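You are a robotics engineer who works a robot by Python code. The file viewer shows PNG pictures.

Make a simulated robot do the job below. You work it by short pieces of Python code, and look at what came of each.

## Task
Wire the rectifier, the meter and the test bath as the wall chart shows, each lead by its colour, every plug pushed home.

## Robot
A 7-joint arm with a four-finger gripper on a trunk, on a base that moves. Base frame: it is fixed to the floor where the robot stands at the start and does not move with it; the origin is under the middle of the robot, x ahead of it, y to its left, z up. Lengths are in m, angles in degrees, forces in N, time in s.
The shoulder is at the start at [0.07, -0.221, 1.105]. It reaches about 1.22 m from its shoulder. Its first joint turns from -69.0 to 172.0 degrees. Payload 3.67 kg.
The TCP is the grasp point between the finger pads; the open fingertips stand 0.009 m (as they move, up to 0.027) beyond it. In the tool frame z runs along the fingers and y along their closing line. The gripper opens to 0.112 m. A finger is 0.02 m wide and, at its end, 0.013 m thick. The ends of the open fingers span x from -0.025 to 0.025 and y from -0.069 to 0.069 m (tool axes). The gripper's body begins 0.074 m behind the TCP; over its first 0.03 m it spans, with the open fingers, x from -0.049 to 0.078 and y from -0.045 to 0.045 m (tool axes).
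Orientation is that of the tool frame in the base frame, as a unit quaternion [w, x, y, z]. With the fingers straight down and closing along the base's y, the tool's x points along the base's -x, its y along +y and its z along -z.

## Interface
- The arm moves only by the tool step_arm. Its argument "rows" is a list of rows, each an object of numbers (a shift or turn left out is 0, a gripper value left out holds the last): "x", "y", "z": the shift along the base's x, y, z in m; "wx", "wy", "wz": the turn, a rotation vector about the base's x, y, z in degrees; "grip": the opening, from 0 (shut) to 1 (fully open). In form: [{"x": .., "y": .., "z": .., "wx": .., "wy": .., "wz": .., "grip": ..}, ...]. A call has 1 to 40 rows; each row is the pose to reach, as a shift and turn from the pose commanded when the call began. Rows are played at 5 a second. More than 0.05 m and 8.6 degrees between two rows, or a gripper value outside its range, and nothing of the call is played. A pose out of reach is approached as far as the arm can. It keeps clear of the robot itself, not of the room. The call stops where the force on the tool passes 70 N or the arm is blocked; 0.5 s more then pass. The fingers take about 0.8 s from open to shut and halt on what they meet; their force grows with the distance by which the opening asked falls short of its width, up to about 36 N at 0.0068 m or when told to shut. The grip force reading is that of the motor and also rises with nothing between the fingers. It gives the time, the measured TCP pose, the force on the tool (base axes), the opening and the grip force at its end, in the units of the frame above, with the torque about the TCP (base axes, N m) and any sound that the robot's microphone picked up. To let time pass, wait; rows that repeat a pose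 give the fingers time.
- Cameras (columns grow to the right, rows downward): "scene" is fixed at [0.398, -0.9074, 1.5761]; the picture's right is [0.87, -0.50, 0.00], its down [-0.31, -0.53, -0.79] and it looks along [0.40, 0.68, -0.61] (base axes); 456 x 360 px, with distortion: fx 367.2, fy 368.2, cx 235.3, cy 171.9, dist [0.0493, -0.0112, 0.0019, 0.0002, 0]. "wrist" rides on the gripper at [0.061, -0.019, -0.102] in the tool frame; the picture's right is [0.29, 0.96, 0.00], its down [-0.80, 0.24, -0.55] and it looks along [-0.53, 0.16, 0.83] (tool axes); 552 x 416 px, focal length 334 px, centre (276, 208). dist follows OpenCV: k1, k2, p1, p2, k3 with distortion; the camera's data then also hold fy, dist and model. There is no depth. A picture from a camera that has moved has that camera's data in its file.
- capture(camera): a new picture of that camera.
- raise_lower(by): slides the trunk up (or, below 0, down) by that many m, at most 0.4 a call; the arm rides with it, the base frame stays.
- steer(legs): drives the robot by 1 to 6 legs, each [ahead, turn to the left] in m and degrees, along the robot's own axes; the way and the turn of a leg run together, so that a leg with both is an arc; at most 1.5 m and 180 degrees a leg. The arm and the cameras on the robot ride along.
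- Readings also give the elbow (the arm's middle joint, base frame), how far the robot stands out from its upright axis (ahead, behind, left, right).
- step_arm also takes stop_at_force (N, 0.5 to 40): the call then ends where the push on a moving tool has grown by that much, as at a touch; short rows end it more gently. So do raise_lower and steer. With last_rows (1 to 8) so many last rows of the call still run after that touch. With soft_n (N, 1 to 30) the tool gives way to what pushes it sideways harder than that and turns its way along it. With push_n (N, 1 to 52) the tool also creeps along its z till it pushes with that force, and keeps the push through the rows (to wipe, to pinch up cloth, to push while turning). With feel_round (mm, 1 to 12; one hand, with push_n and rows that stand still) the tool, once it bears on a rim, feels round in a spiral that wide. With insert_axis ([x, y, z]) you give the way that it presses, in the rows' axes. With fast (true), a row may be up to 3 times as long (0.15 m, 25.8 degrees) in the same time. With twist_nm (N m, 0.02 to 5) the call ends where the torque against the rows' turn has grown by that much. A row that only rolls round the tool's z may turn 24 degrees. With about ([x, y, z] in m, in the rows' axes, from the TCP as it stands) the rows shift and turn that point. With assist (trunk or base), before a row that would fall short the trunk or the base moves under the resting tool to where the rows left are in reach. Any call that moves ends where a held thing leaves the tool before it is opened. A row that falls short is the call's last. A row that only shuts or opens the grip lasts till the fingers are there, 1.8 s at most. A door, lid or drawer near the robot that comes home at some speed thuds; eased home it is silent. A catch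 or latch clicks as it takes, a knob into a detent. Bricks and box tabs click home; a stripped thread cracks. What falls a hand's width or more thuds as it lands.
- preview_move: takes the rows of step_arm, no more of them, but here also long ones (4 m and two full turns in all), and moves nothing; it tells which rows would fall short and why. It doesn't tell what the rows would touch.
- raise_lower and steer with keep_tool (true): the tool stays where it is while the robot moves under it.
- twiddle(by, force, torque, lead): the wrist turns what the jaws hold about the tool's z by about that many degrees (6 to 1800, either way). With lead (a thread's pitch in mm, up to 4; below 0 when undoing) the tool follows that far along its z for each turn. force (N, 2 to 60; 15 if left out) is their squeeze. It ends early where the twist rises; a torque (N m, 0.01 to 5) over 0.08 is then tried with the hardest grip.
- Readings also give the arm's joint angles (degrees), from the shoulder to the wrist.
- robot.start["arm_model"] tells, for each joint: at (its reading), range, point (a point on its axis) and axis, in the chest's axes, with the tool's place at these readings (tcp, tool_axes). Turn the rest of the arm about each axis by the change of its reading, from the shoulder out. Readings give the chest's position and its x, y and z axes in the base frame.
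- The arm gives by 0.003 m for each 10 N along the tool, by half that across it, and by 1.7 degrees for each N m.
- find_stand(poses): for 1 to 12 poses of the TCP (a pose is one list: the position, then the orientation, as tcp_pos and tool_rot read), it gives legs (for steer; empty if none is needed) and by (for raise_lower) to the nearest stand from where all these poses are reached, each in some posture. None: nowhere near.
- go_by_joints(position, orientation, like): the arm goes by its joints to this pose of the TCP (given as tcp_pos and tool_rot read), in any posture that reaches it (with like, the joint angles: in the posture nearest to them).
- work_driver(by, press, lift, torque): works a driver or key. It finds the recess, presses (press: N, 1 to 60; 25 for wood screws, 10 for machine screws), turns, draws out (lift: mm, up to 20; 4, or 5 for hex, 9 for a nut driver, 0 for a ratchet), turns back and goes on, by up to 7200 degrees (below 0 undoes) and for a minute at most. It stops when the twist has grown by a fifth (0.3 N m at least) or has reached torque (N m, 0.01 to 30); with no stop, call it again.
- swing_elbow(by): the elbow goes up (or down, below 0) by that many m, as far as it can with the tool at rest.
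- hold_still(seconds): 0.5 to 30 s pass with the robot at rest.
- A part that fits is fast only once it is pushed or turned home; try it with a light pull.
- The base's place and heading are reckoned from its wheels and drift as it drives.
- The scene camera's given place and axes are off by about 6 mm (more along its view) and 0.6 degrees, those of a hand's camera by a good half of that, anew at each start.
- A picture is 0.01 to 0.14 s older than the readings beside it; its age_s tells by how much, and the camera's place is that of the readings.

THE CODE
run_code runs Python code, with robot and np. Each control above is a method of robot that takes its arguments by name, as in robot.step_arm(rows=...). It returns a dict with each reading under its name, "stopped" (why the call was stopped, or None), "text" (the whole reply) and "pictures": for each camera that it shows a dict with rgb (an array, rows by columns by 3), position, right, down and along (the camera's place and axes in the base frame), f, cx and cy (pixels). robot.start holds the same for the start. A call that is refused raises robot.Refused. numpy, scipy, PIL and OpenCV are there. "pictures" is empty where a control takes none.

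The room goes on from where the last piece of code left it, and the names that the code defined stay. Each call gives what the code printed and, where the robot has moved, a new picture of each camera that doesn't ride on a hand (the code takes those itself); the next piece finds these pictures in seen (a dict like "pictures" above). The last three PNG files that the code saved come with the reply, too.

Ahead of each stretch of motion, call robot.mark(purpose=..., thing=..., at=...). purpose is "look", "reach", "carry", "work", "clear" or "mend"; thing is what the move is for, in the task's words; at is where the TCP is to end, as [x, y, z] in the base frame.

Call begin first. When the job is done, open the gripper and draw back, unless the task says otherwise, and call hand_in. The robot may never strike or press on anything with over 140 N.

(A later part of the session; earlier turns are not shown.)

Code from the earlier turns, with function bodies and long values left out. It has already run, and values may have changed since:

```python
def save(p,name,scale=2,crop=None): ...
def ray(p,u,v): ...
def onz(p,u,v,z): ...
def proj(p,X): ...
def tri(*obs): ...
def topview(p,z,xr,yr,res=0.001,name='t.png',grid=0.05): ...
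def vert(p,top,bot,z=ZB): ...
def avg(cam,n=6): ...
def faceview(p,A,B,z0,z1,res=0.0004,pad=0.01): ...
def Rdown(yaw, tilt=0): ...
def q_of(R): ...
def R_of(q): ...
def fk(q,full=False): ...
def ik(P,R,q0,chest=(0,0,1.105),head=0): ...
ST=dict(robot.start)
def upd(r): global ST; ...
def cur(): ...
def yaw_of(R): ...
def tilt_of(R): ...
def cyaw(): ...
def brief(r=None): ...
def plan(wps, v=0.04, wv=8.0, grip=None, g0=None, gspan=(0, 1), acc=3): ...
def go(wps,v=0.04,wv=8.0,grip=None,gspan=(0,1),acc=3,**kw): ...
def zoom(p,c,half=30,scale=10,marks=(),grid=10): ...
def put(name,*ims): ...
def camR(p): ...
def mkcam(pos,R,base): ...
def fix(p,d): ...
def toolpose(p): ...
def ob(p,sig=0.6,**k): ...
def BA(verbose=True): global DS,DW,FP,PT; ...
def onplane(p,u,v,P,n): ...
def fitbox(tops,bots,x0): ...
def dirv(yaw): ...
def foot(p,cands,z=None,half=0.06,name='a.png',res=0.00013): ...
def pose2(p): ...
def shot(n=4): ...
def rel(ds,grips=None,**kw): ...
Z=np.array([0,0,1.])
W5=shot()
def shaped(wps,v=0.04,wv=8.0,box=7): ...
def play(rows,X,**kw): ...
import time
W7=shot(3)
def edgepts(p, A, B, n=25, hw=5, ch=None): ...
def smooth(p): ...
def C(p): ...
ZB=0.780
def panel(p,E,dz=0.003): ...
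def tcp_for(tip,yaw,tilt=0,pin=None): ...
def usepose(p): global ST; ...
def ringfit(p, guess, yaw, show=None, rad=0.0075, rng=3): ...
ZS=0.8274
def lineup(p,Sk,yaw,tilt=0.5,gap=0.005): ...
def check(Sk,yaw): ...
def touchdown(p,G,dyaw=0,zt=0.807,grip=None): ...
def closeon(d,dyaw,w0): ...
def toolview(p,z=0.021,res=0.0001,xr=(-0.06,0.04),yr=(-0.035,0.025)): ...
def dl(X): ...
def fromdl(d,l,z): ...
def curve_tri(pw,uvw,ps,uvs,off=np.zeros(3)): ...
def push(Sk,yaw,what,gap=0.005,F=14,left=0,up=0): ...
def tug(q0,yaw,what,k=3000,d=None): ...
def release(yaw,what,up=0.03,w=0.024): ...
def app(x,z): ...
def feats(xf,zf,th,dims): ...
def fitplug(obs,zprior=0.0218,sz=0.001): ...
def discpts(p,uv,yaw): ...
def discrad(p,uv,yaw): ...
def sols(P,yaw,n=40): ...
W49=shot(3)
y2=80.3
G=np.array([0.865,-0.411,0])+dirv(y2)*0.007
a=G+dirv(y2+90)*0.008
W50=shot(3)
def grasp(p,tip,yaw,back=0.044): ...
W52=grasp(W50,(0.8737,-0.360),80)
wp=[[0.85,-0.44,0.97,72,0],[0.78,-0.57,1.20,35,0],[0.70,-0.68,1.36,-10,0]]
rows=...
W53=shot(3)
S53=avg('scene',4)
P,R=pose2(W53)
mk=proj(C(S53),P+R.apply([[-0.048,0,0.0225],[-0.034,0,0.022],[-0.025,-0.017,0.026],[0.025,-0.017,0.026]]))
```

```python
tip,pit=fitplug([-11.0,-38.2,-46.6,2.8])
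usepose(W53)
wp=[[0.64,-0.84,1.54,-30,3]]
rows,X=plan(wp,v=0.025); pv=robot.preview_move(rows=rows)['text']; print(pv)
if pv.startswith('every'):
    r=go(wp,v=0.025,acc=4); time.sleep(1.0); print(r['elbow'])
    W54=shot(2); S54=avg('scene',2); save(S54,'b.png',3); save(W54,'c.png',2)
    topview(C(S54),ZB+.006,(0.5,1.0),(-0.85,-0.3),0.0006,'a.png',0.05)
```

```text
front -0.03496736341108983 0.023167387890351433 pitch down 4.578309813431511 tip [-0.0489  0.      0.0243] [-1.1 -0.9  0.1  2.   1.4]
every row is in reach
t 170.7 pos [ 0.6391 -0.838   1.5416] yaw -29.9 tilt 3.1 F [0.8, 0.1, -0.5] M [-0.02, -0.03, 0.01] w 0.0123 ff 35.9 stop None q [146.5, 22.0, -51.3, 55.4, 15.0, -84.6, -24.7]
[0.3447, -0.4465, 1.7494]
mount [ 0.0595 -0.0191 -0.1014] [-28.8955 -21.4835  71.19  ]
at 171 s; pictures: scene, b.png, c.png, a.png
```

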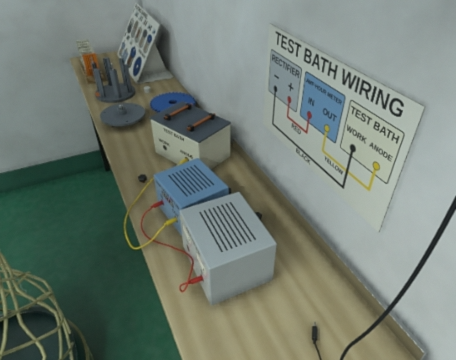

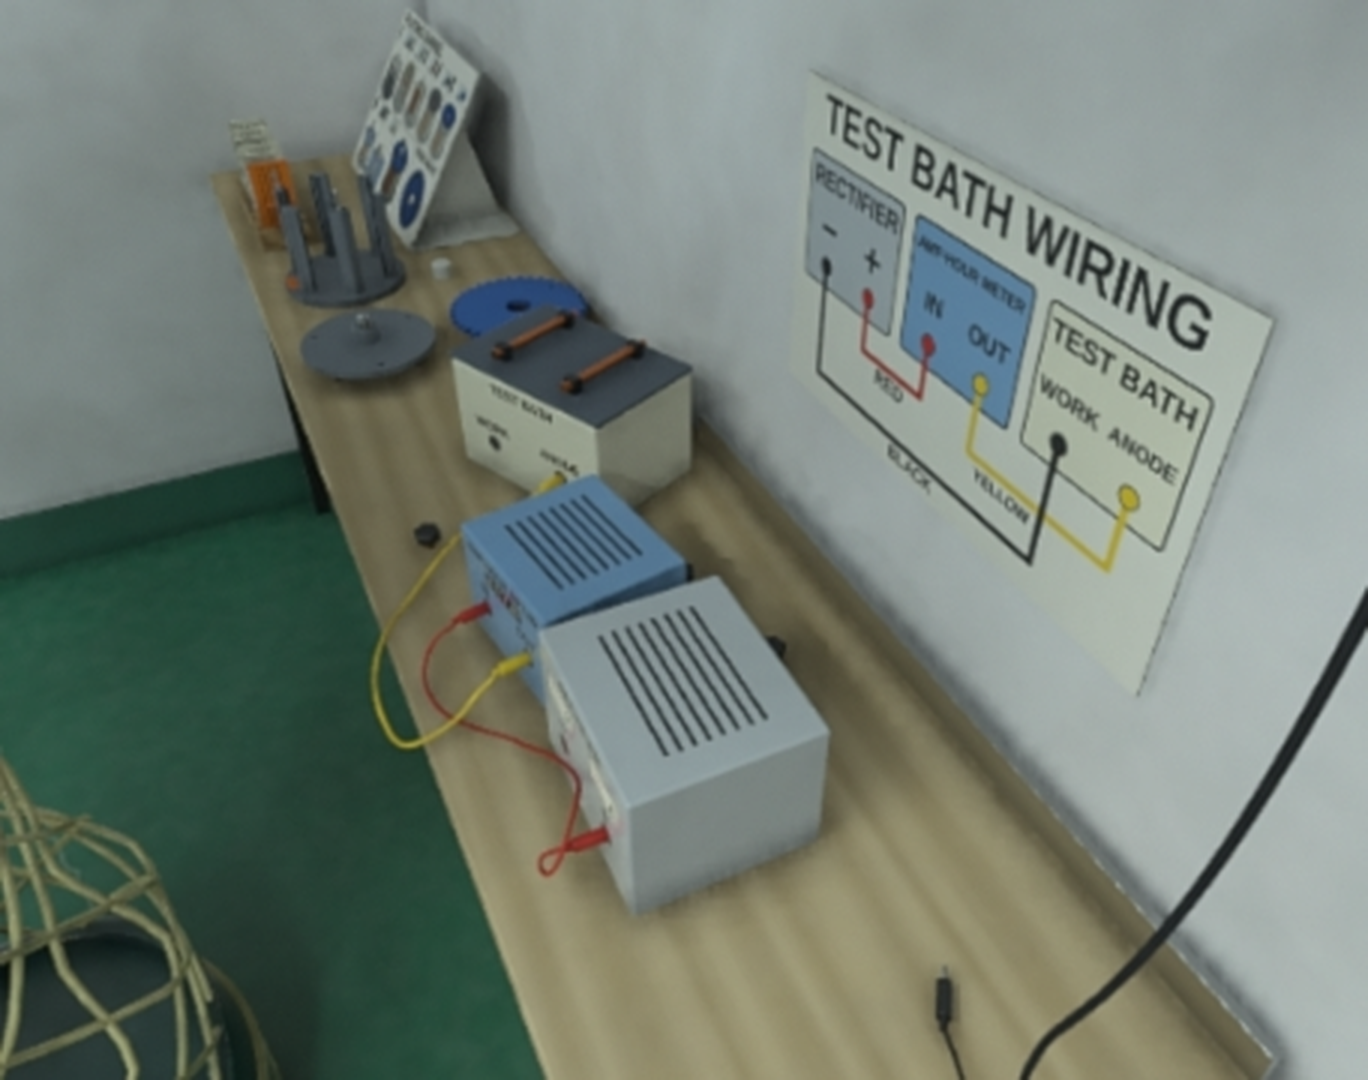

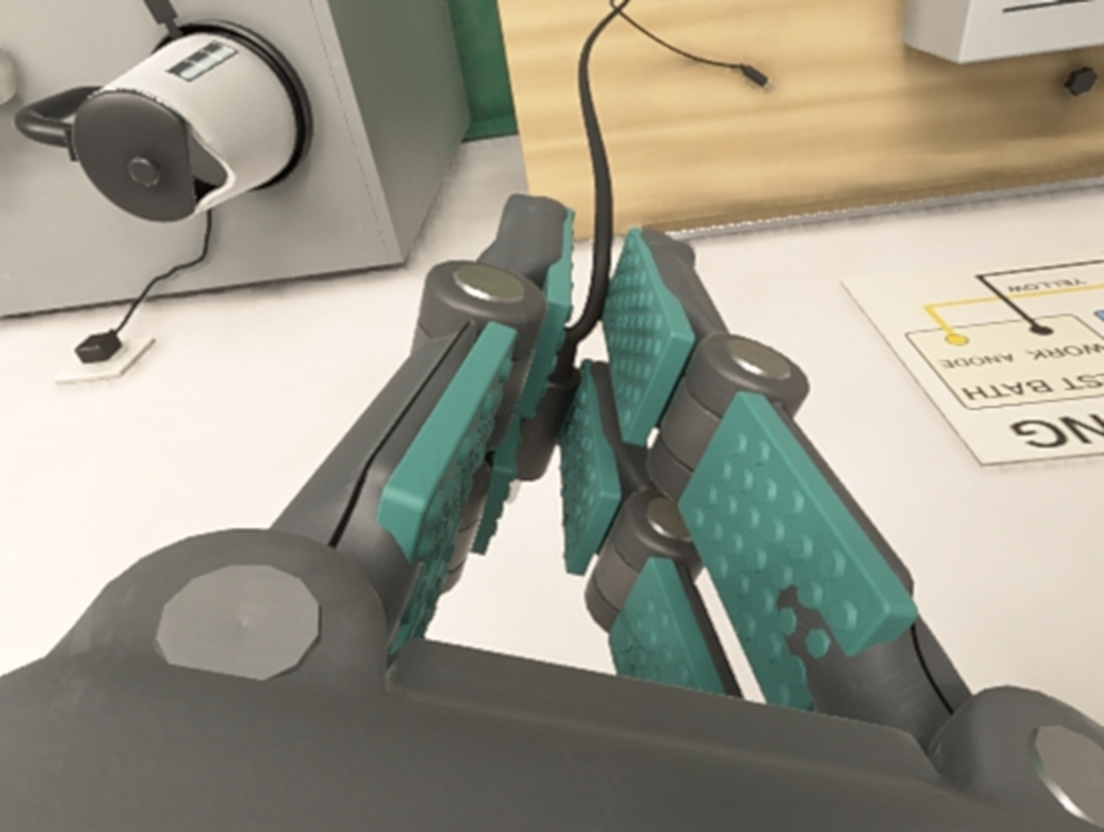

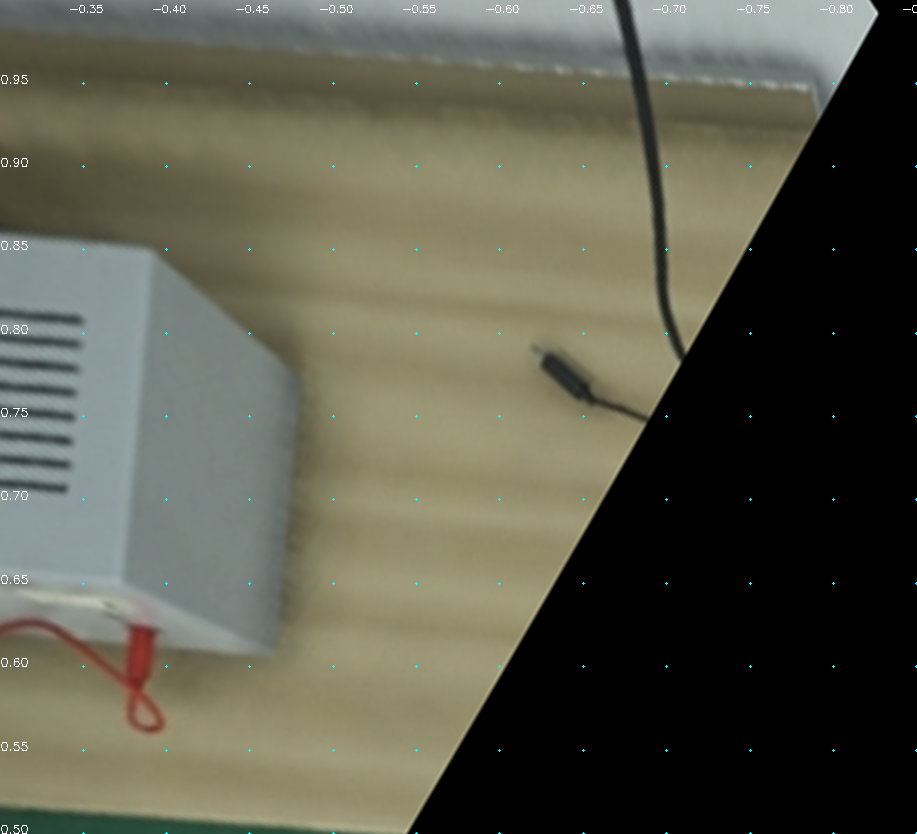

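```python
PIN=np.array([-0.0486,0,0.0238]); yR2=-5.8; SM=np.array([0.6115,-0.315,ZS])
usepose(W54)
T=SM-dirv(yR2)*0.078+dirv(yR2+90)*-0.008; T[2]=0.852
wp=[[0.64,-0.82,1.38,-30,2],[0.66,-0.63,1.17,-22,2],[0.58,-0.46,1.0,-12,3],[0.537,-0.34,0.90,yR2,4],[*T,yR2,4]]
rows,X=plan(wp,v=0.03); pv=robot.preview_move(rows=rows)['text']; print(len(rows),pv)
if pv.startswith('every'):
    r=go(wp,v=0.03); time.sleep(0.8); print(r['elbow'])
    W55=shot(4); S55=avg('scene',2); save(S55,'c.png',3); save(W55,'b.png',2.5)
    u=ringfit(W55,proj(C(W55),SM),yR2,rng=6); rad,X=discrad(W55,u,yR2); print(X)
```

```text
33 every row is in reach
t 178.7 pos [ 0.5346 -0.3137  0.8506] yaw -5.9 tilt 4.1 F [0.0, 0.3, -0.2] M [-0.02, 0.0, 0.01] w 0.012 ff 35.5 stop None q [115.2, 16.3, -0.5, 122.1, 25.9, 13.1, -35.6]
[0.5289, -0.376, 1.5497]
mount [ 0.0615 -0.0186 -0.1026] [-28.78   -21.3452  71.0582]
ring [252.1394 285.2119] corr 0.97
54 disc [-0.0803  0.3278  9.8636] rms mm 0.06684973841723095
[ 0.6126 -0.3153  0.8274]
at 179 s; pictures: scene, c.png, b.png
```

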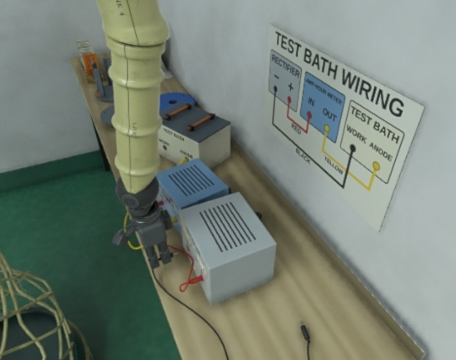

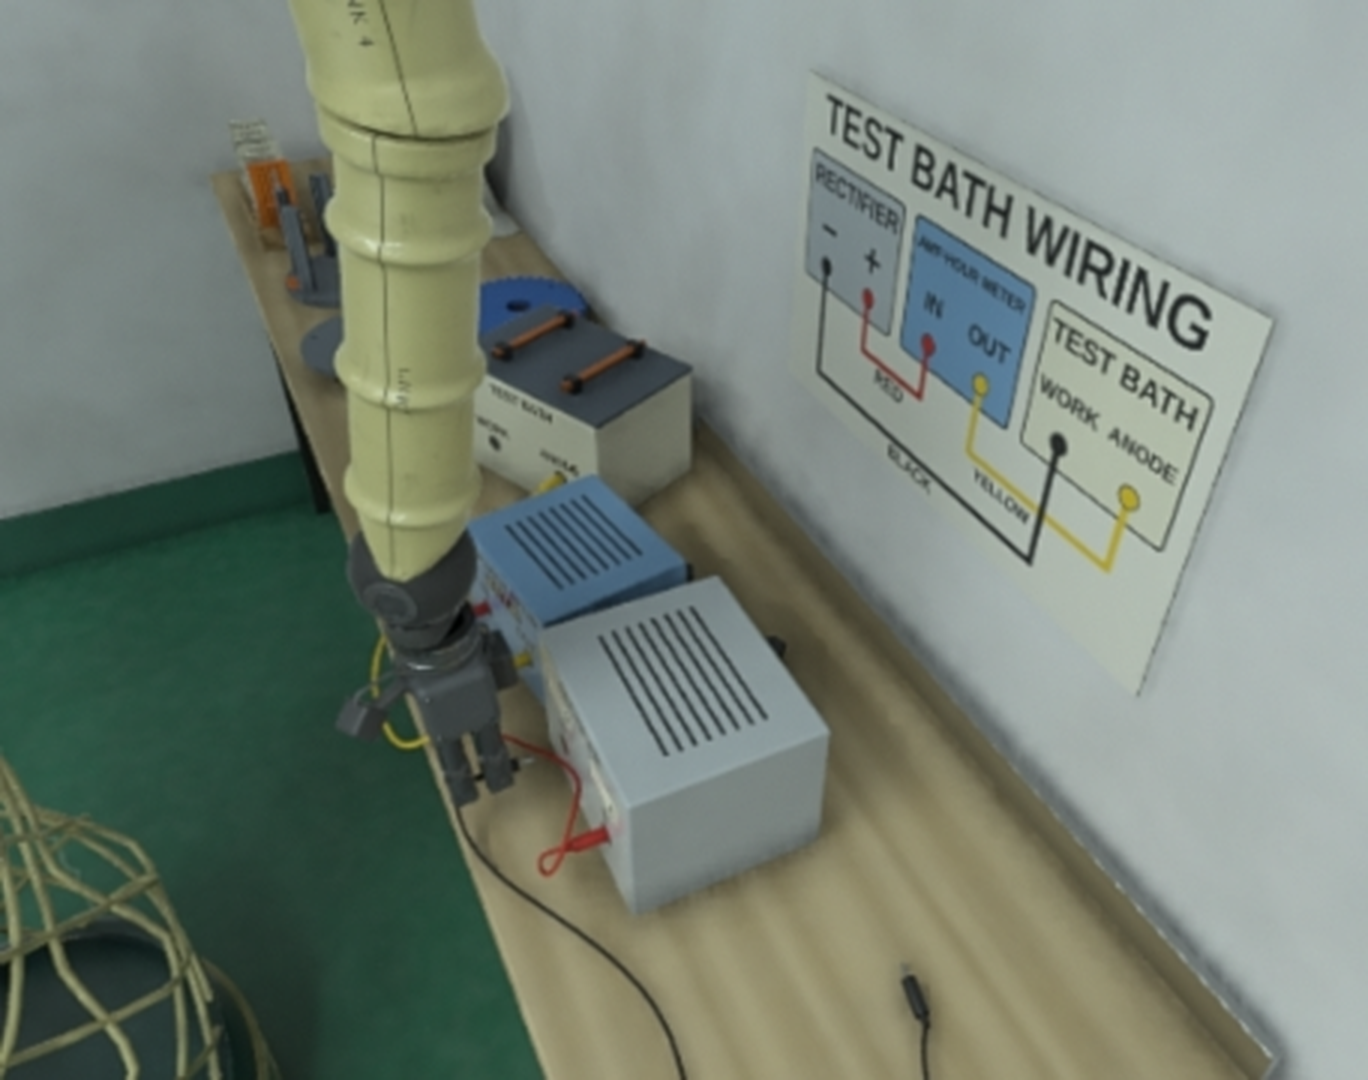

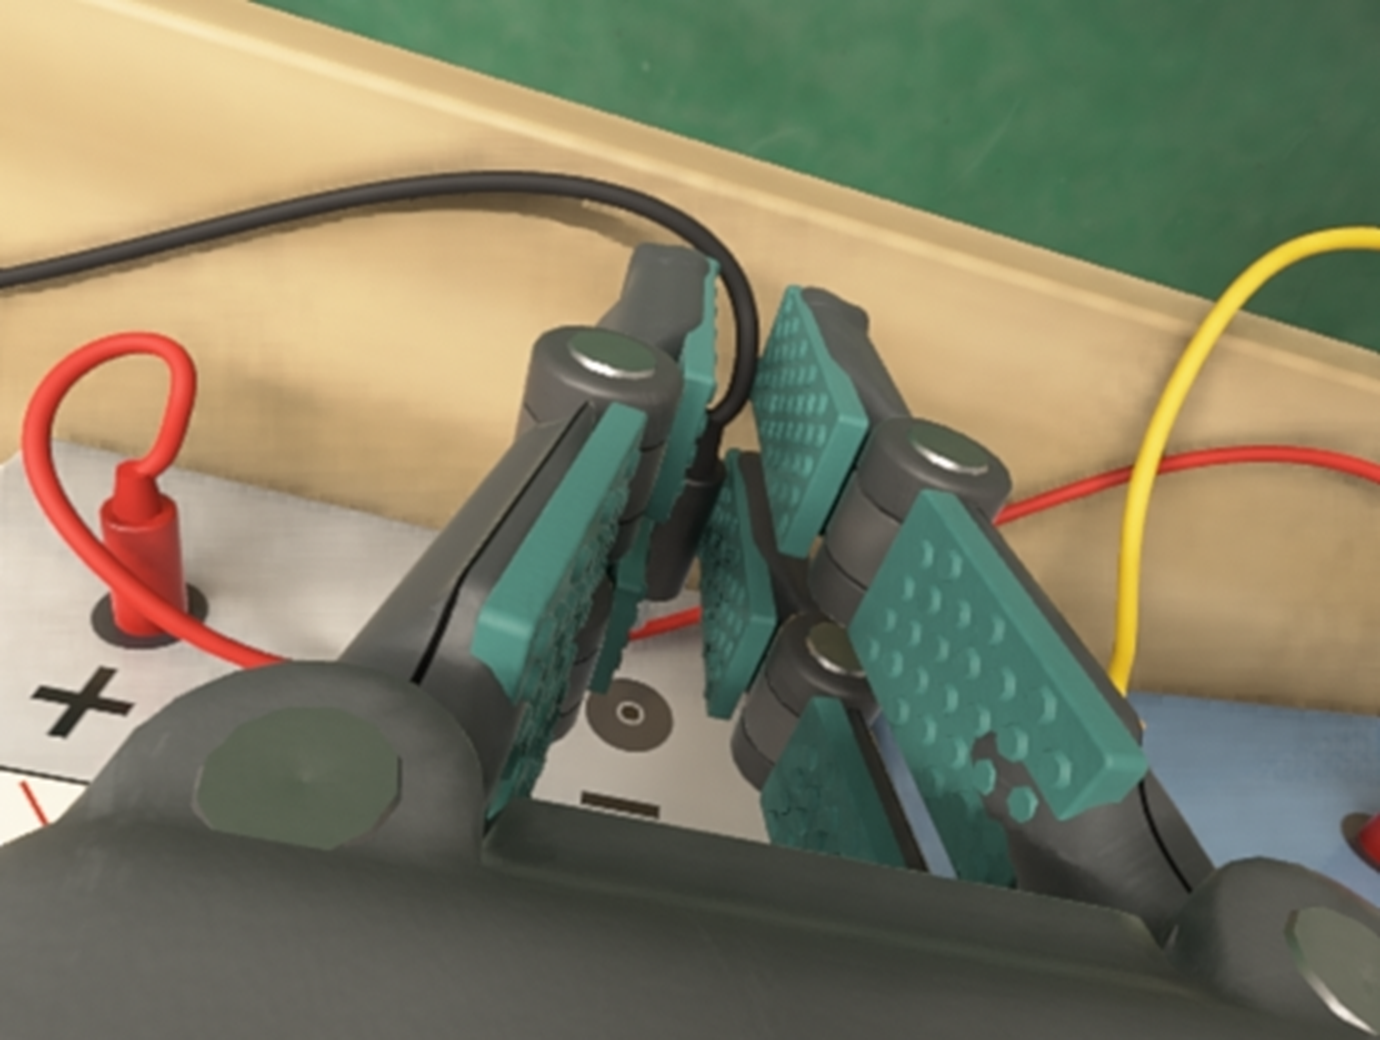

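```python
SM=X.copy()
W56,hp=lineup(W55,SM,yR2,4)
def gam(im): return (255*(im/255.)**0.6).astype(np.uint8)
put('b.png',gam(toolview(W53)),gam(toolview(W55)),gam(toolview(W56)))
```

```text
t 179.8 pos [ 0.5561 -0.3122  0.8474] yaw -5.6 tilt 4.0 F [0.3, -1.1, -0.6] M [-0.02, 0.0, -0.03] w 0.012 ff 36.0 stop None q [114.9, 14.2, -0.8, 119.3, 27.0, 10.2, -35.0]
mount [ 0.0602 -0.0173 -0.1023] [-28.7879 -21.7366  71.1567]
tip-aim [-0.0009 -0.0022 -0.0006]
ring [253.8168 258.9288] corr 0.93
hole in tool minus pin [-0.0044  0.0017  0.    ]
zoom origin 228 230 scale 16
at 180 s; pictures: scene, a.png, b.png
```

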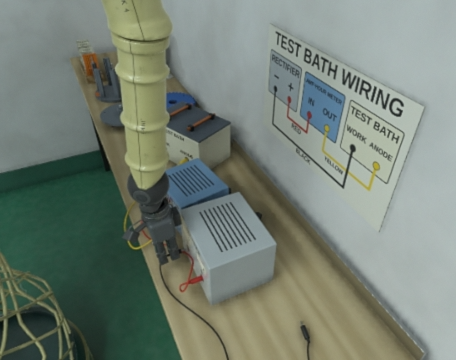

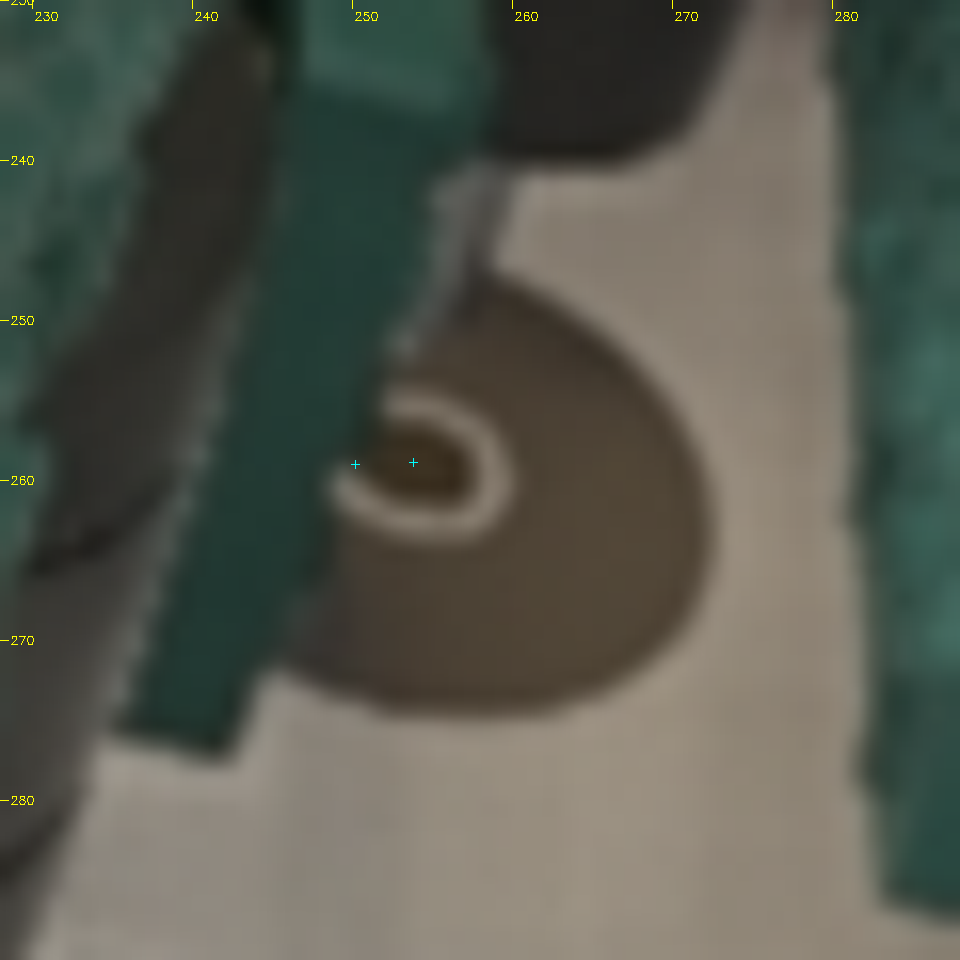

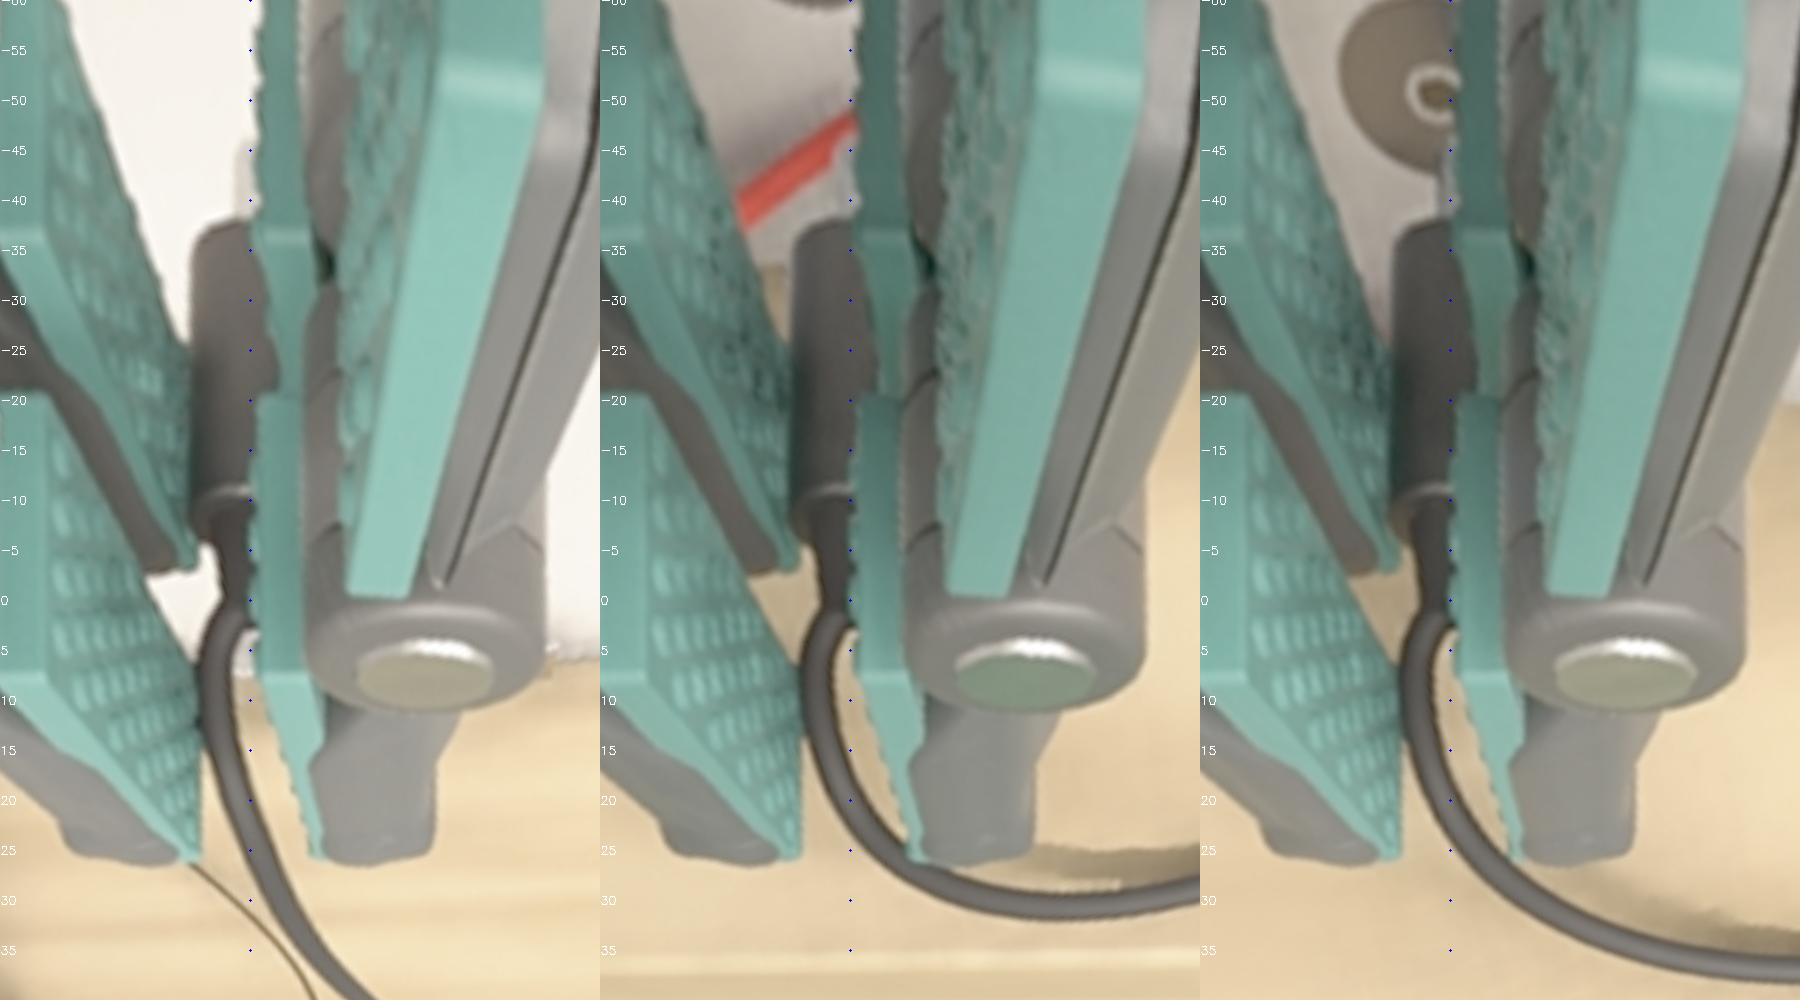

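```python
n=dirv(yR2)
r=rel([n*0.002+dirv(yR2+90)*0.0016])
W57,hp=check(SM,yR2)
```

```text
t 180.4 pos [ 0.5591 -0.3115  0.848 ] yaw -5.6 tilt 4.0 F [-0.2, 0.2, -0.6] M [0.0, -0.03, 0.02] w 0.012 ff 35.4 stop None q [114.8, 13.9, -0.7, 119.0, 27.2, 10.0, -34.9]
["joints allow a turn about the tool's z of: [280.0, -240.0]"]
mount [ 0.0612 -0.0163 -0.1019] [-28.67   -21.6246  71.1318]
tip-socket along,left,up [-0.0034 -0.0008 -0.0004]
ring [251.8887 255.8518] corr 0.91
hole in tool minus pin [-0.0027  0.0003  0.    ]
zoom origin 228 230 scale 16
at 180 s; pictures: scene, a.png
```

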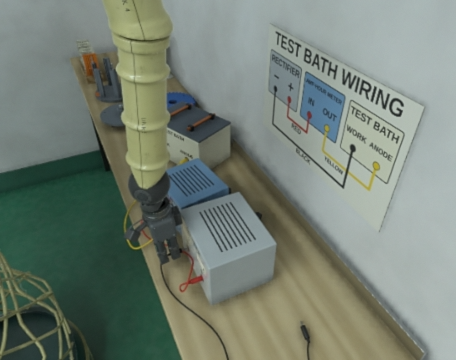

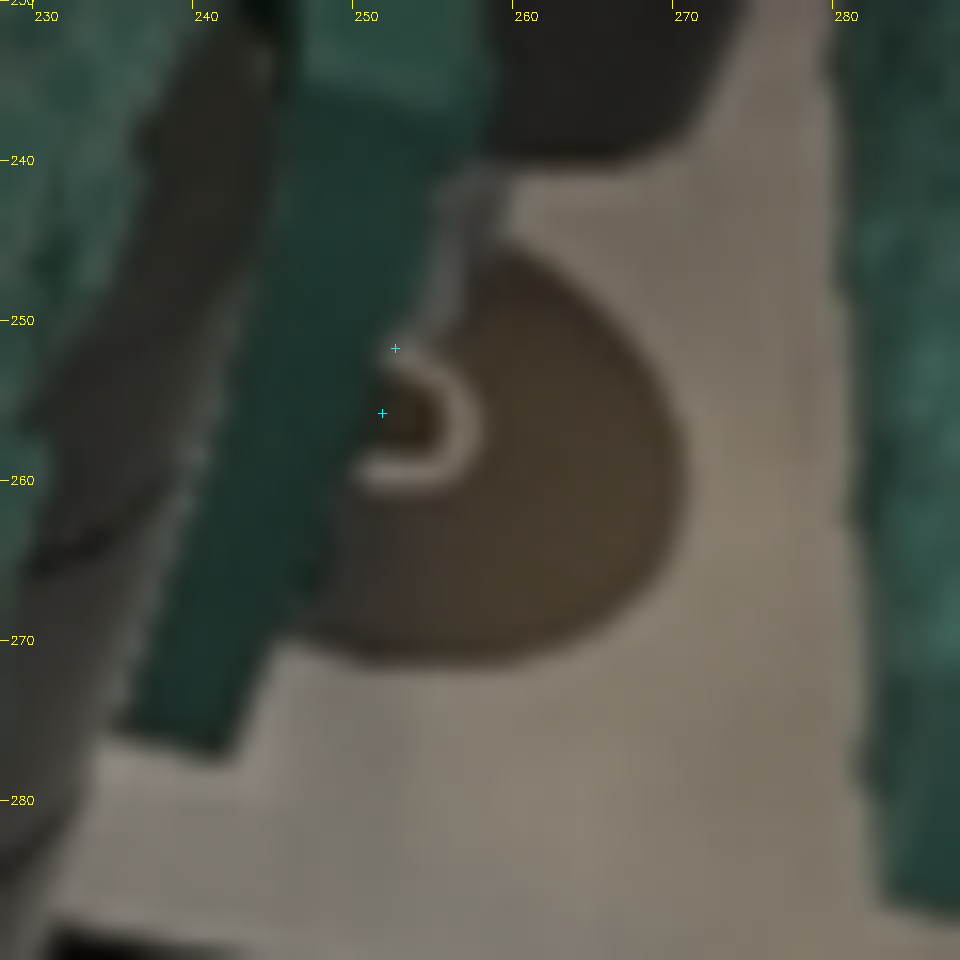

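```python
W58=push(SM,yR2,'black plug into the rectifier -',0.006,F=13,left=0.0002,up=0.0); save(W58,'b.png',2)
```

```text
t 183.1 pos [ 0.5739 -0.3108  0.8486] yaw -6.3 tilt 3.8 F [3.2, -3.7, 1.0] M [-0.08, -0.11, -0.15] w 0.012 ff 35.3 stop stopped in row 11: the force on the tool changed by as much as was asked; the commanded pose now lies on the row's line, as far along as the tool got q [114.8, 12.5, -1.4, 117.2, 27.9, 7.7, -34.2]
["joints allow a turn about the tool's z of: [280.0, -250.0]", "stopped in row 11: the force on the tool changed by as much as was asked; the commanded pose now lies on the row's line, as far along as the tool got"]
mount [ 0.0605 -0.019  -0.1017] [-28.8624 -21.5685  70.8766]
tip-socket along,left,up [ 0.0116 -0.0003  0.0001]
zoom origin 232 210 scale 16
at 183 s; pictures: scene, a.png, b.png
```

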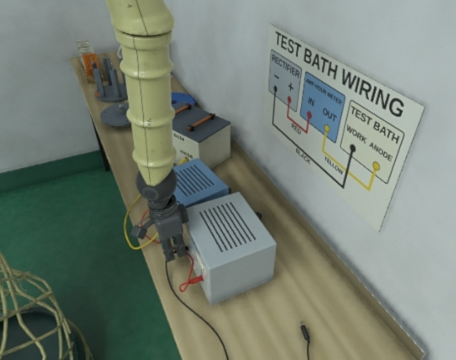

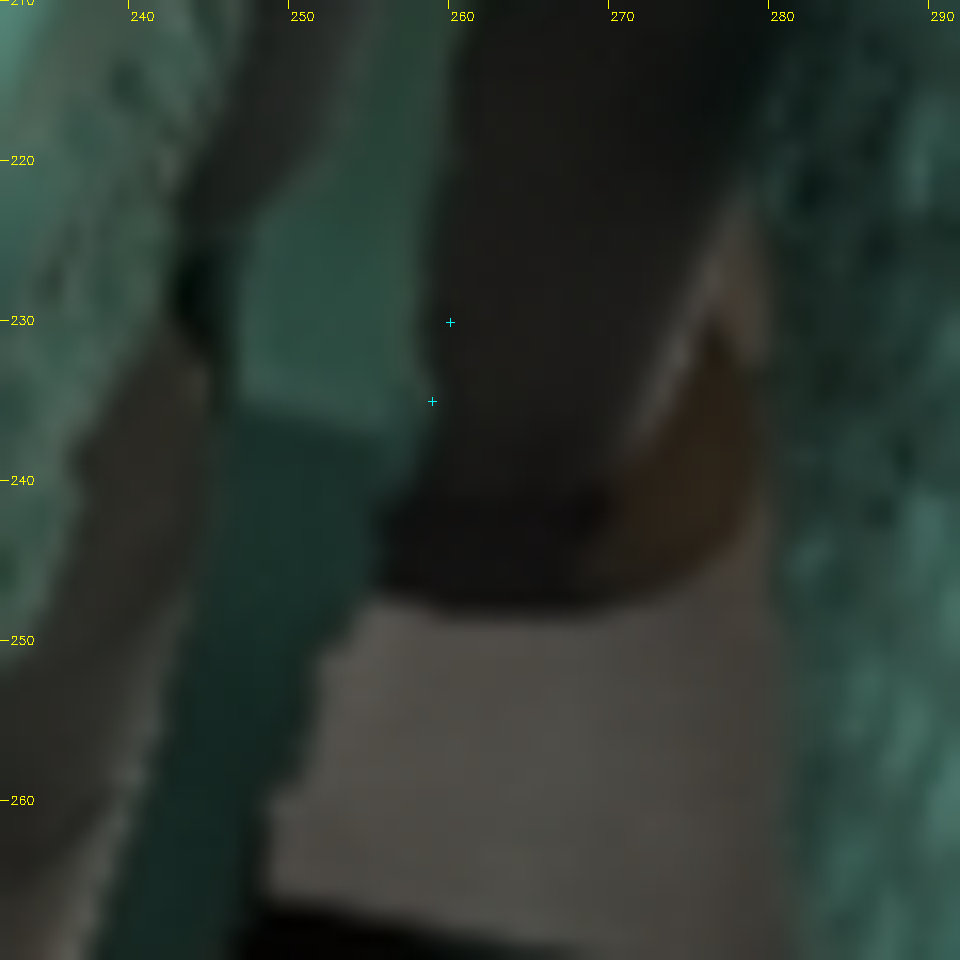

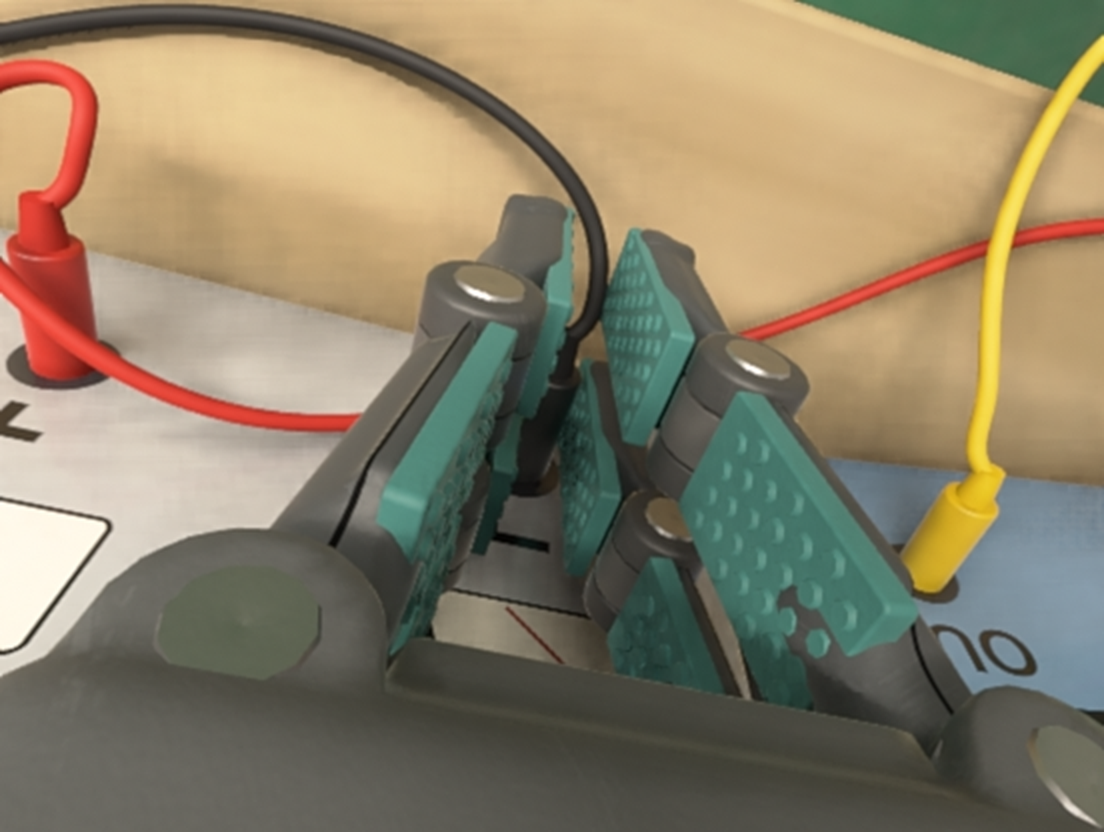

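```python
c=dirv(yR2+90)*-0.0008+Z*0.0002
r=rel([n*d+c for d in np.arange(0.001,0.0101,0.001)],stop_at_force=20)
W59=shot(3); P,R=pose2(W59); e=P+R.apply(PIN)-SM; print(np.array([e@n,e@dirv(yR2+90),e[2]]))
put('a.png',gam(zoom(W58,(262,243),24,14)),gam(zoom(W59,(262,243),24,14)))
```

```text
t 185.3 pos [ 0.577  -0.3117  0.8478] yaw -6.1 tilt 3.2 F [-16.3, 0.1, 1.6] M [-0.04, 0.18, -0.04] w 0.012 ff 35.9 stop None q [114.8, 11.7, -1.9, 116.5, 28.1, 6.1, -34.1]
["joints allow a turn about the tool's z of: [280.0, -250.0]", 'heard: snap']
mount [ 0.0614 -0.0192 -0.1043] [-28.8501 -21.4726  71.0433]
[ 0.0139 -0.0008 -0.    ]
zoom origin 238 219 scale 14
zoom origin 238 219 scale 14
at 185 s; pictures: scene, a.png
```

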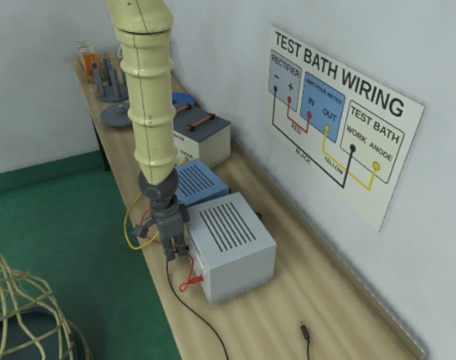

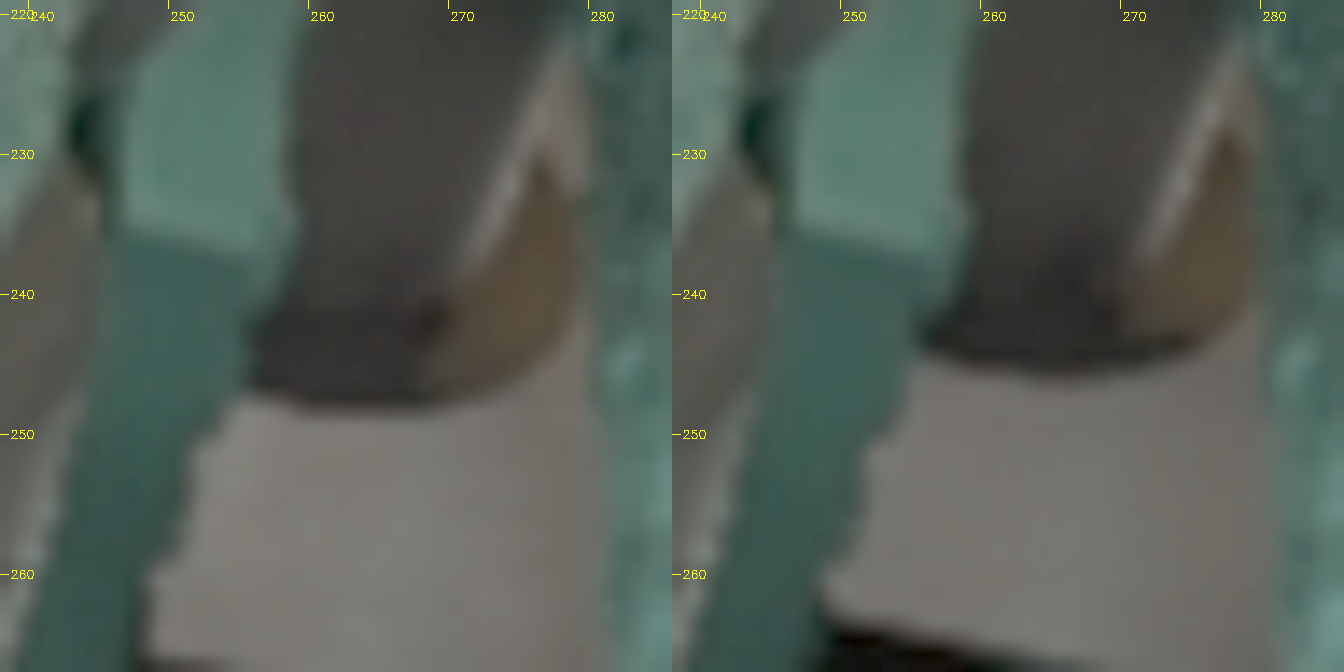

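```python
robot.mark(purpose='work',thing='black plug in the rectifier -, light pull',at=list(map(float,cur()[0])))
r=rel([-n*d for d in (0.002,0.004,0.0055,0.0067,0.0075,0.0075,0.0075,0.0075)])
W60=shot(3); put('a.png',gam(zoom(W59,(262,243),24,14)),gam(zoom(W60,(262,243),24,14)))
S60=avg('scene',3); topview(C(S60),ZB+.006,(0.5,1.0),(-0.85,-0.3),0.0006,'b.png',0.05)
```

```text
t 187.0 pos [ 0.5767 -0.3117  0.8473] yaw -6.0 tilt 3.9 F [1.7, -1.8, 1.8] M [-0.05, -0.14, -0.06] w 0.012 ff 35.4 stop None q [114.8, 12.4, -1.5, 117.0, 27.6, 7.4, -34.2]
['mean force: [-1.28, -1.36, 0.2]', "joints allow a turn about the tool's z of: [280.0, -250.0]"]
mount [ 0.0608 -0.0194 -0.1031] [-28.8724 -21.3926  71.0115]
zoom origin 238 219 scale 14
zoom origin 238 219 scale 14
at 187 s; pictures: scene, a.png, b.png
```

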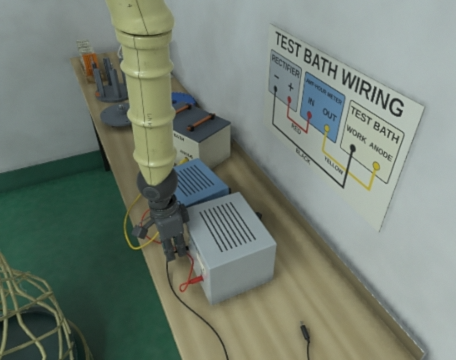

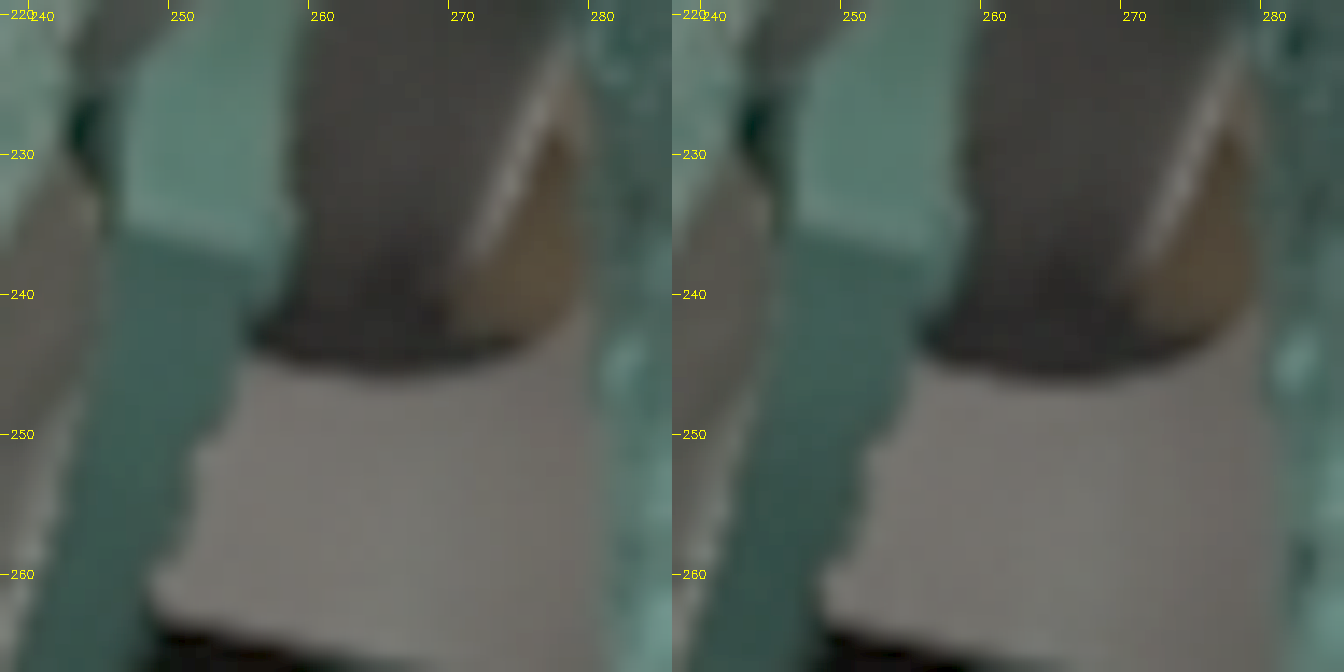

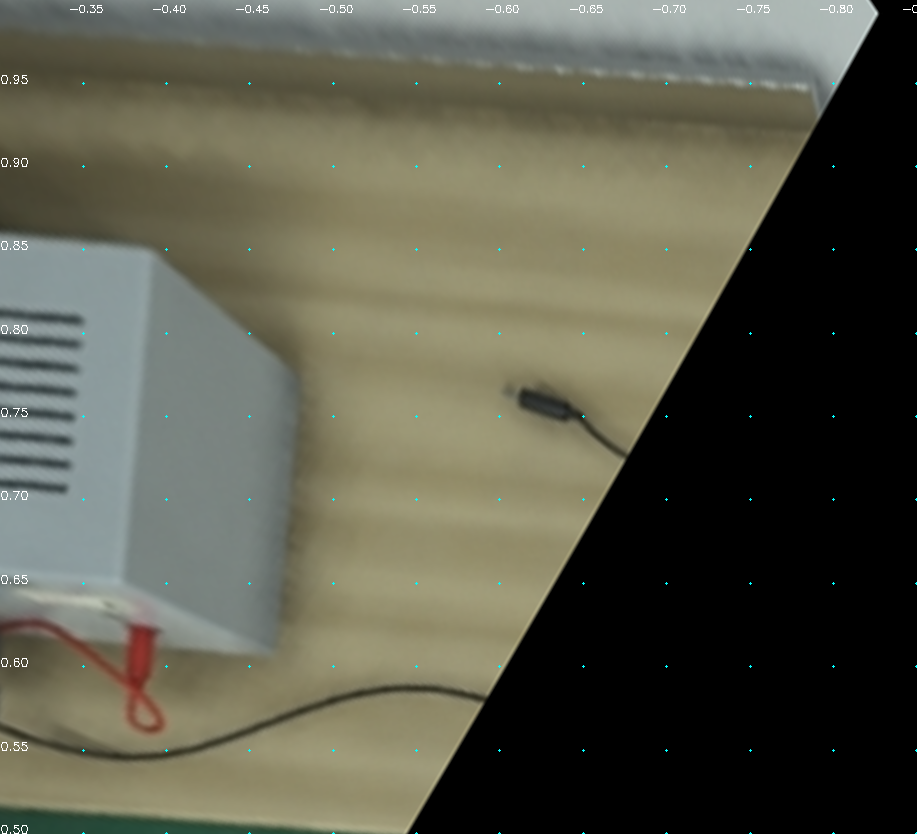

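```python
r=release(yR2,'black plug in the rectifier -'); W61=shot(3); save(W61,'c.png',2); usepose(W61)
y2=73; G=np.array([0.742,-0.656,0])+dirv(y2)*0.007; a=G+dirv(y2+90)*0.003
robot.mark(purpose='reach',thing='black lead, second plug',at=[float(G[0]),float(G[1]),0.808])
wp=[[0.565,-0.33,0.98,0,2],[0.66,-0.52,1.01,42,0],[a[0]-0.004,a[1]+0.004,0.93,y2-3,0],[a[0],a[1],0.84,y2,0]]
rows,X=plan(wp); pv=robot.preview_move(rows=rows)['text']; print(len(rows),pv)
if pv.startswith('every'):
    r=go(wp,grip=0.028/0.112,gspan=(0.5,0.55))
    W62=shot(3); save(W62,'b.png',2)
    foot(C(W62),[(G,y2,0.0125),(pose2(W62)[0],cyaw(),ST['gripper_width'])],z=ZB+0.006)
```

```text
t 188.5 pos [ 0.5661 -0.3094  0.8773] yaw -5.8 tilt 4.0 F [0.4, -0.1, -0.6] M [0.04, 0.0, -0.01] w 0.0238 ff 0.1 stop None q [118.4, 12.1, -2.2, 120.2, 27.5, 7.2, -33.9]
["joints allow a turn about the tool's z of: [280.0, -250.0]"]
mount [ 0.061  -0.0191 -0.1038] [-28.884  -21.404   71.0843]
17 every row is in reach
t 193.0 pos [ 0.7439 -0.6496  0.8405] yaw 73.2 tilt 0.2 F [0.4, 0.3, 0.2] M [0.01, -0.02, 0.0] w 0.027 ff 0.1 stop None q [105.4, 35.1, -1.6, 70.7, -13.4, -32.6, -96.8]
mount [ 0.0611 -0.0183 -0.102 ] [-28.8234 -21.3905  71.146 ]
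at 193 s; pictures: scene, c.png, b.png, a.png
```

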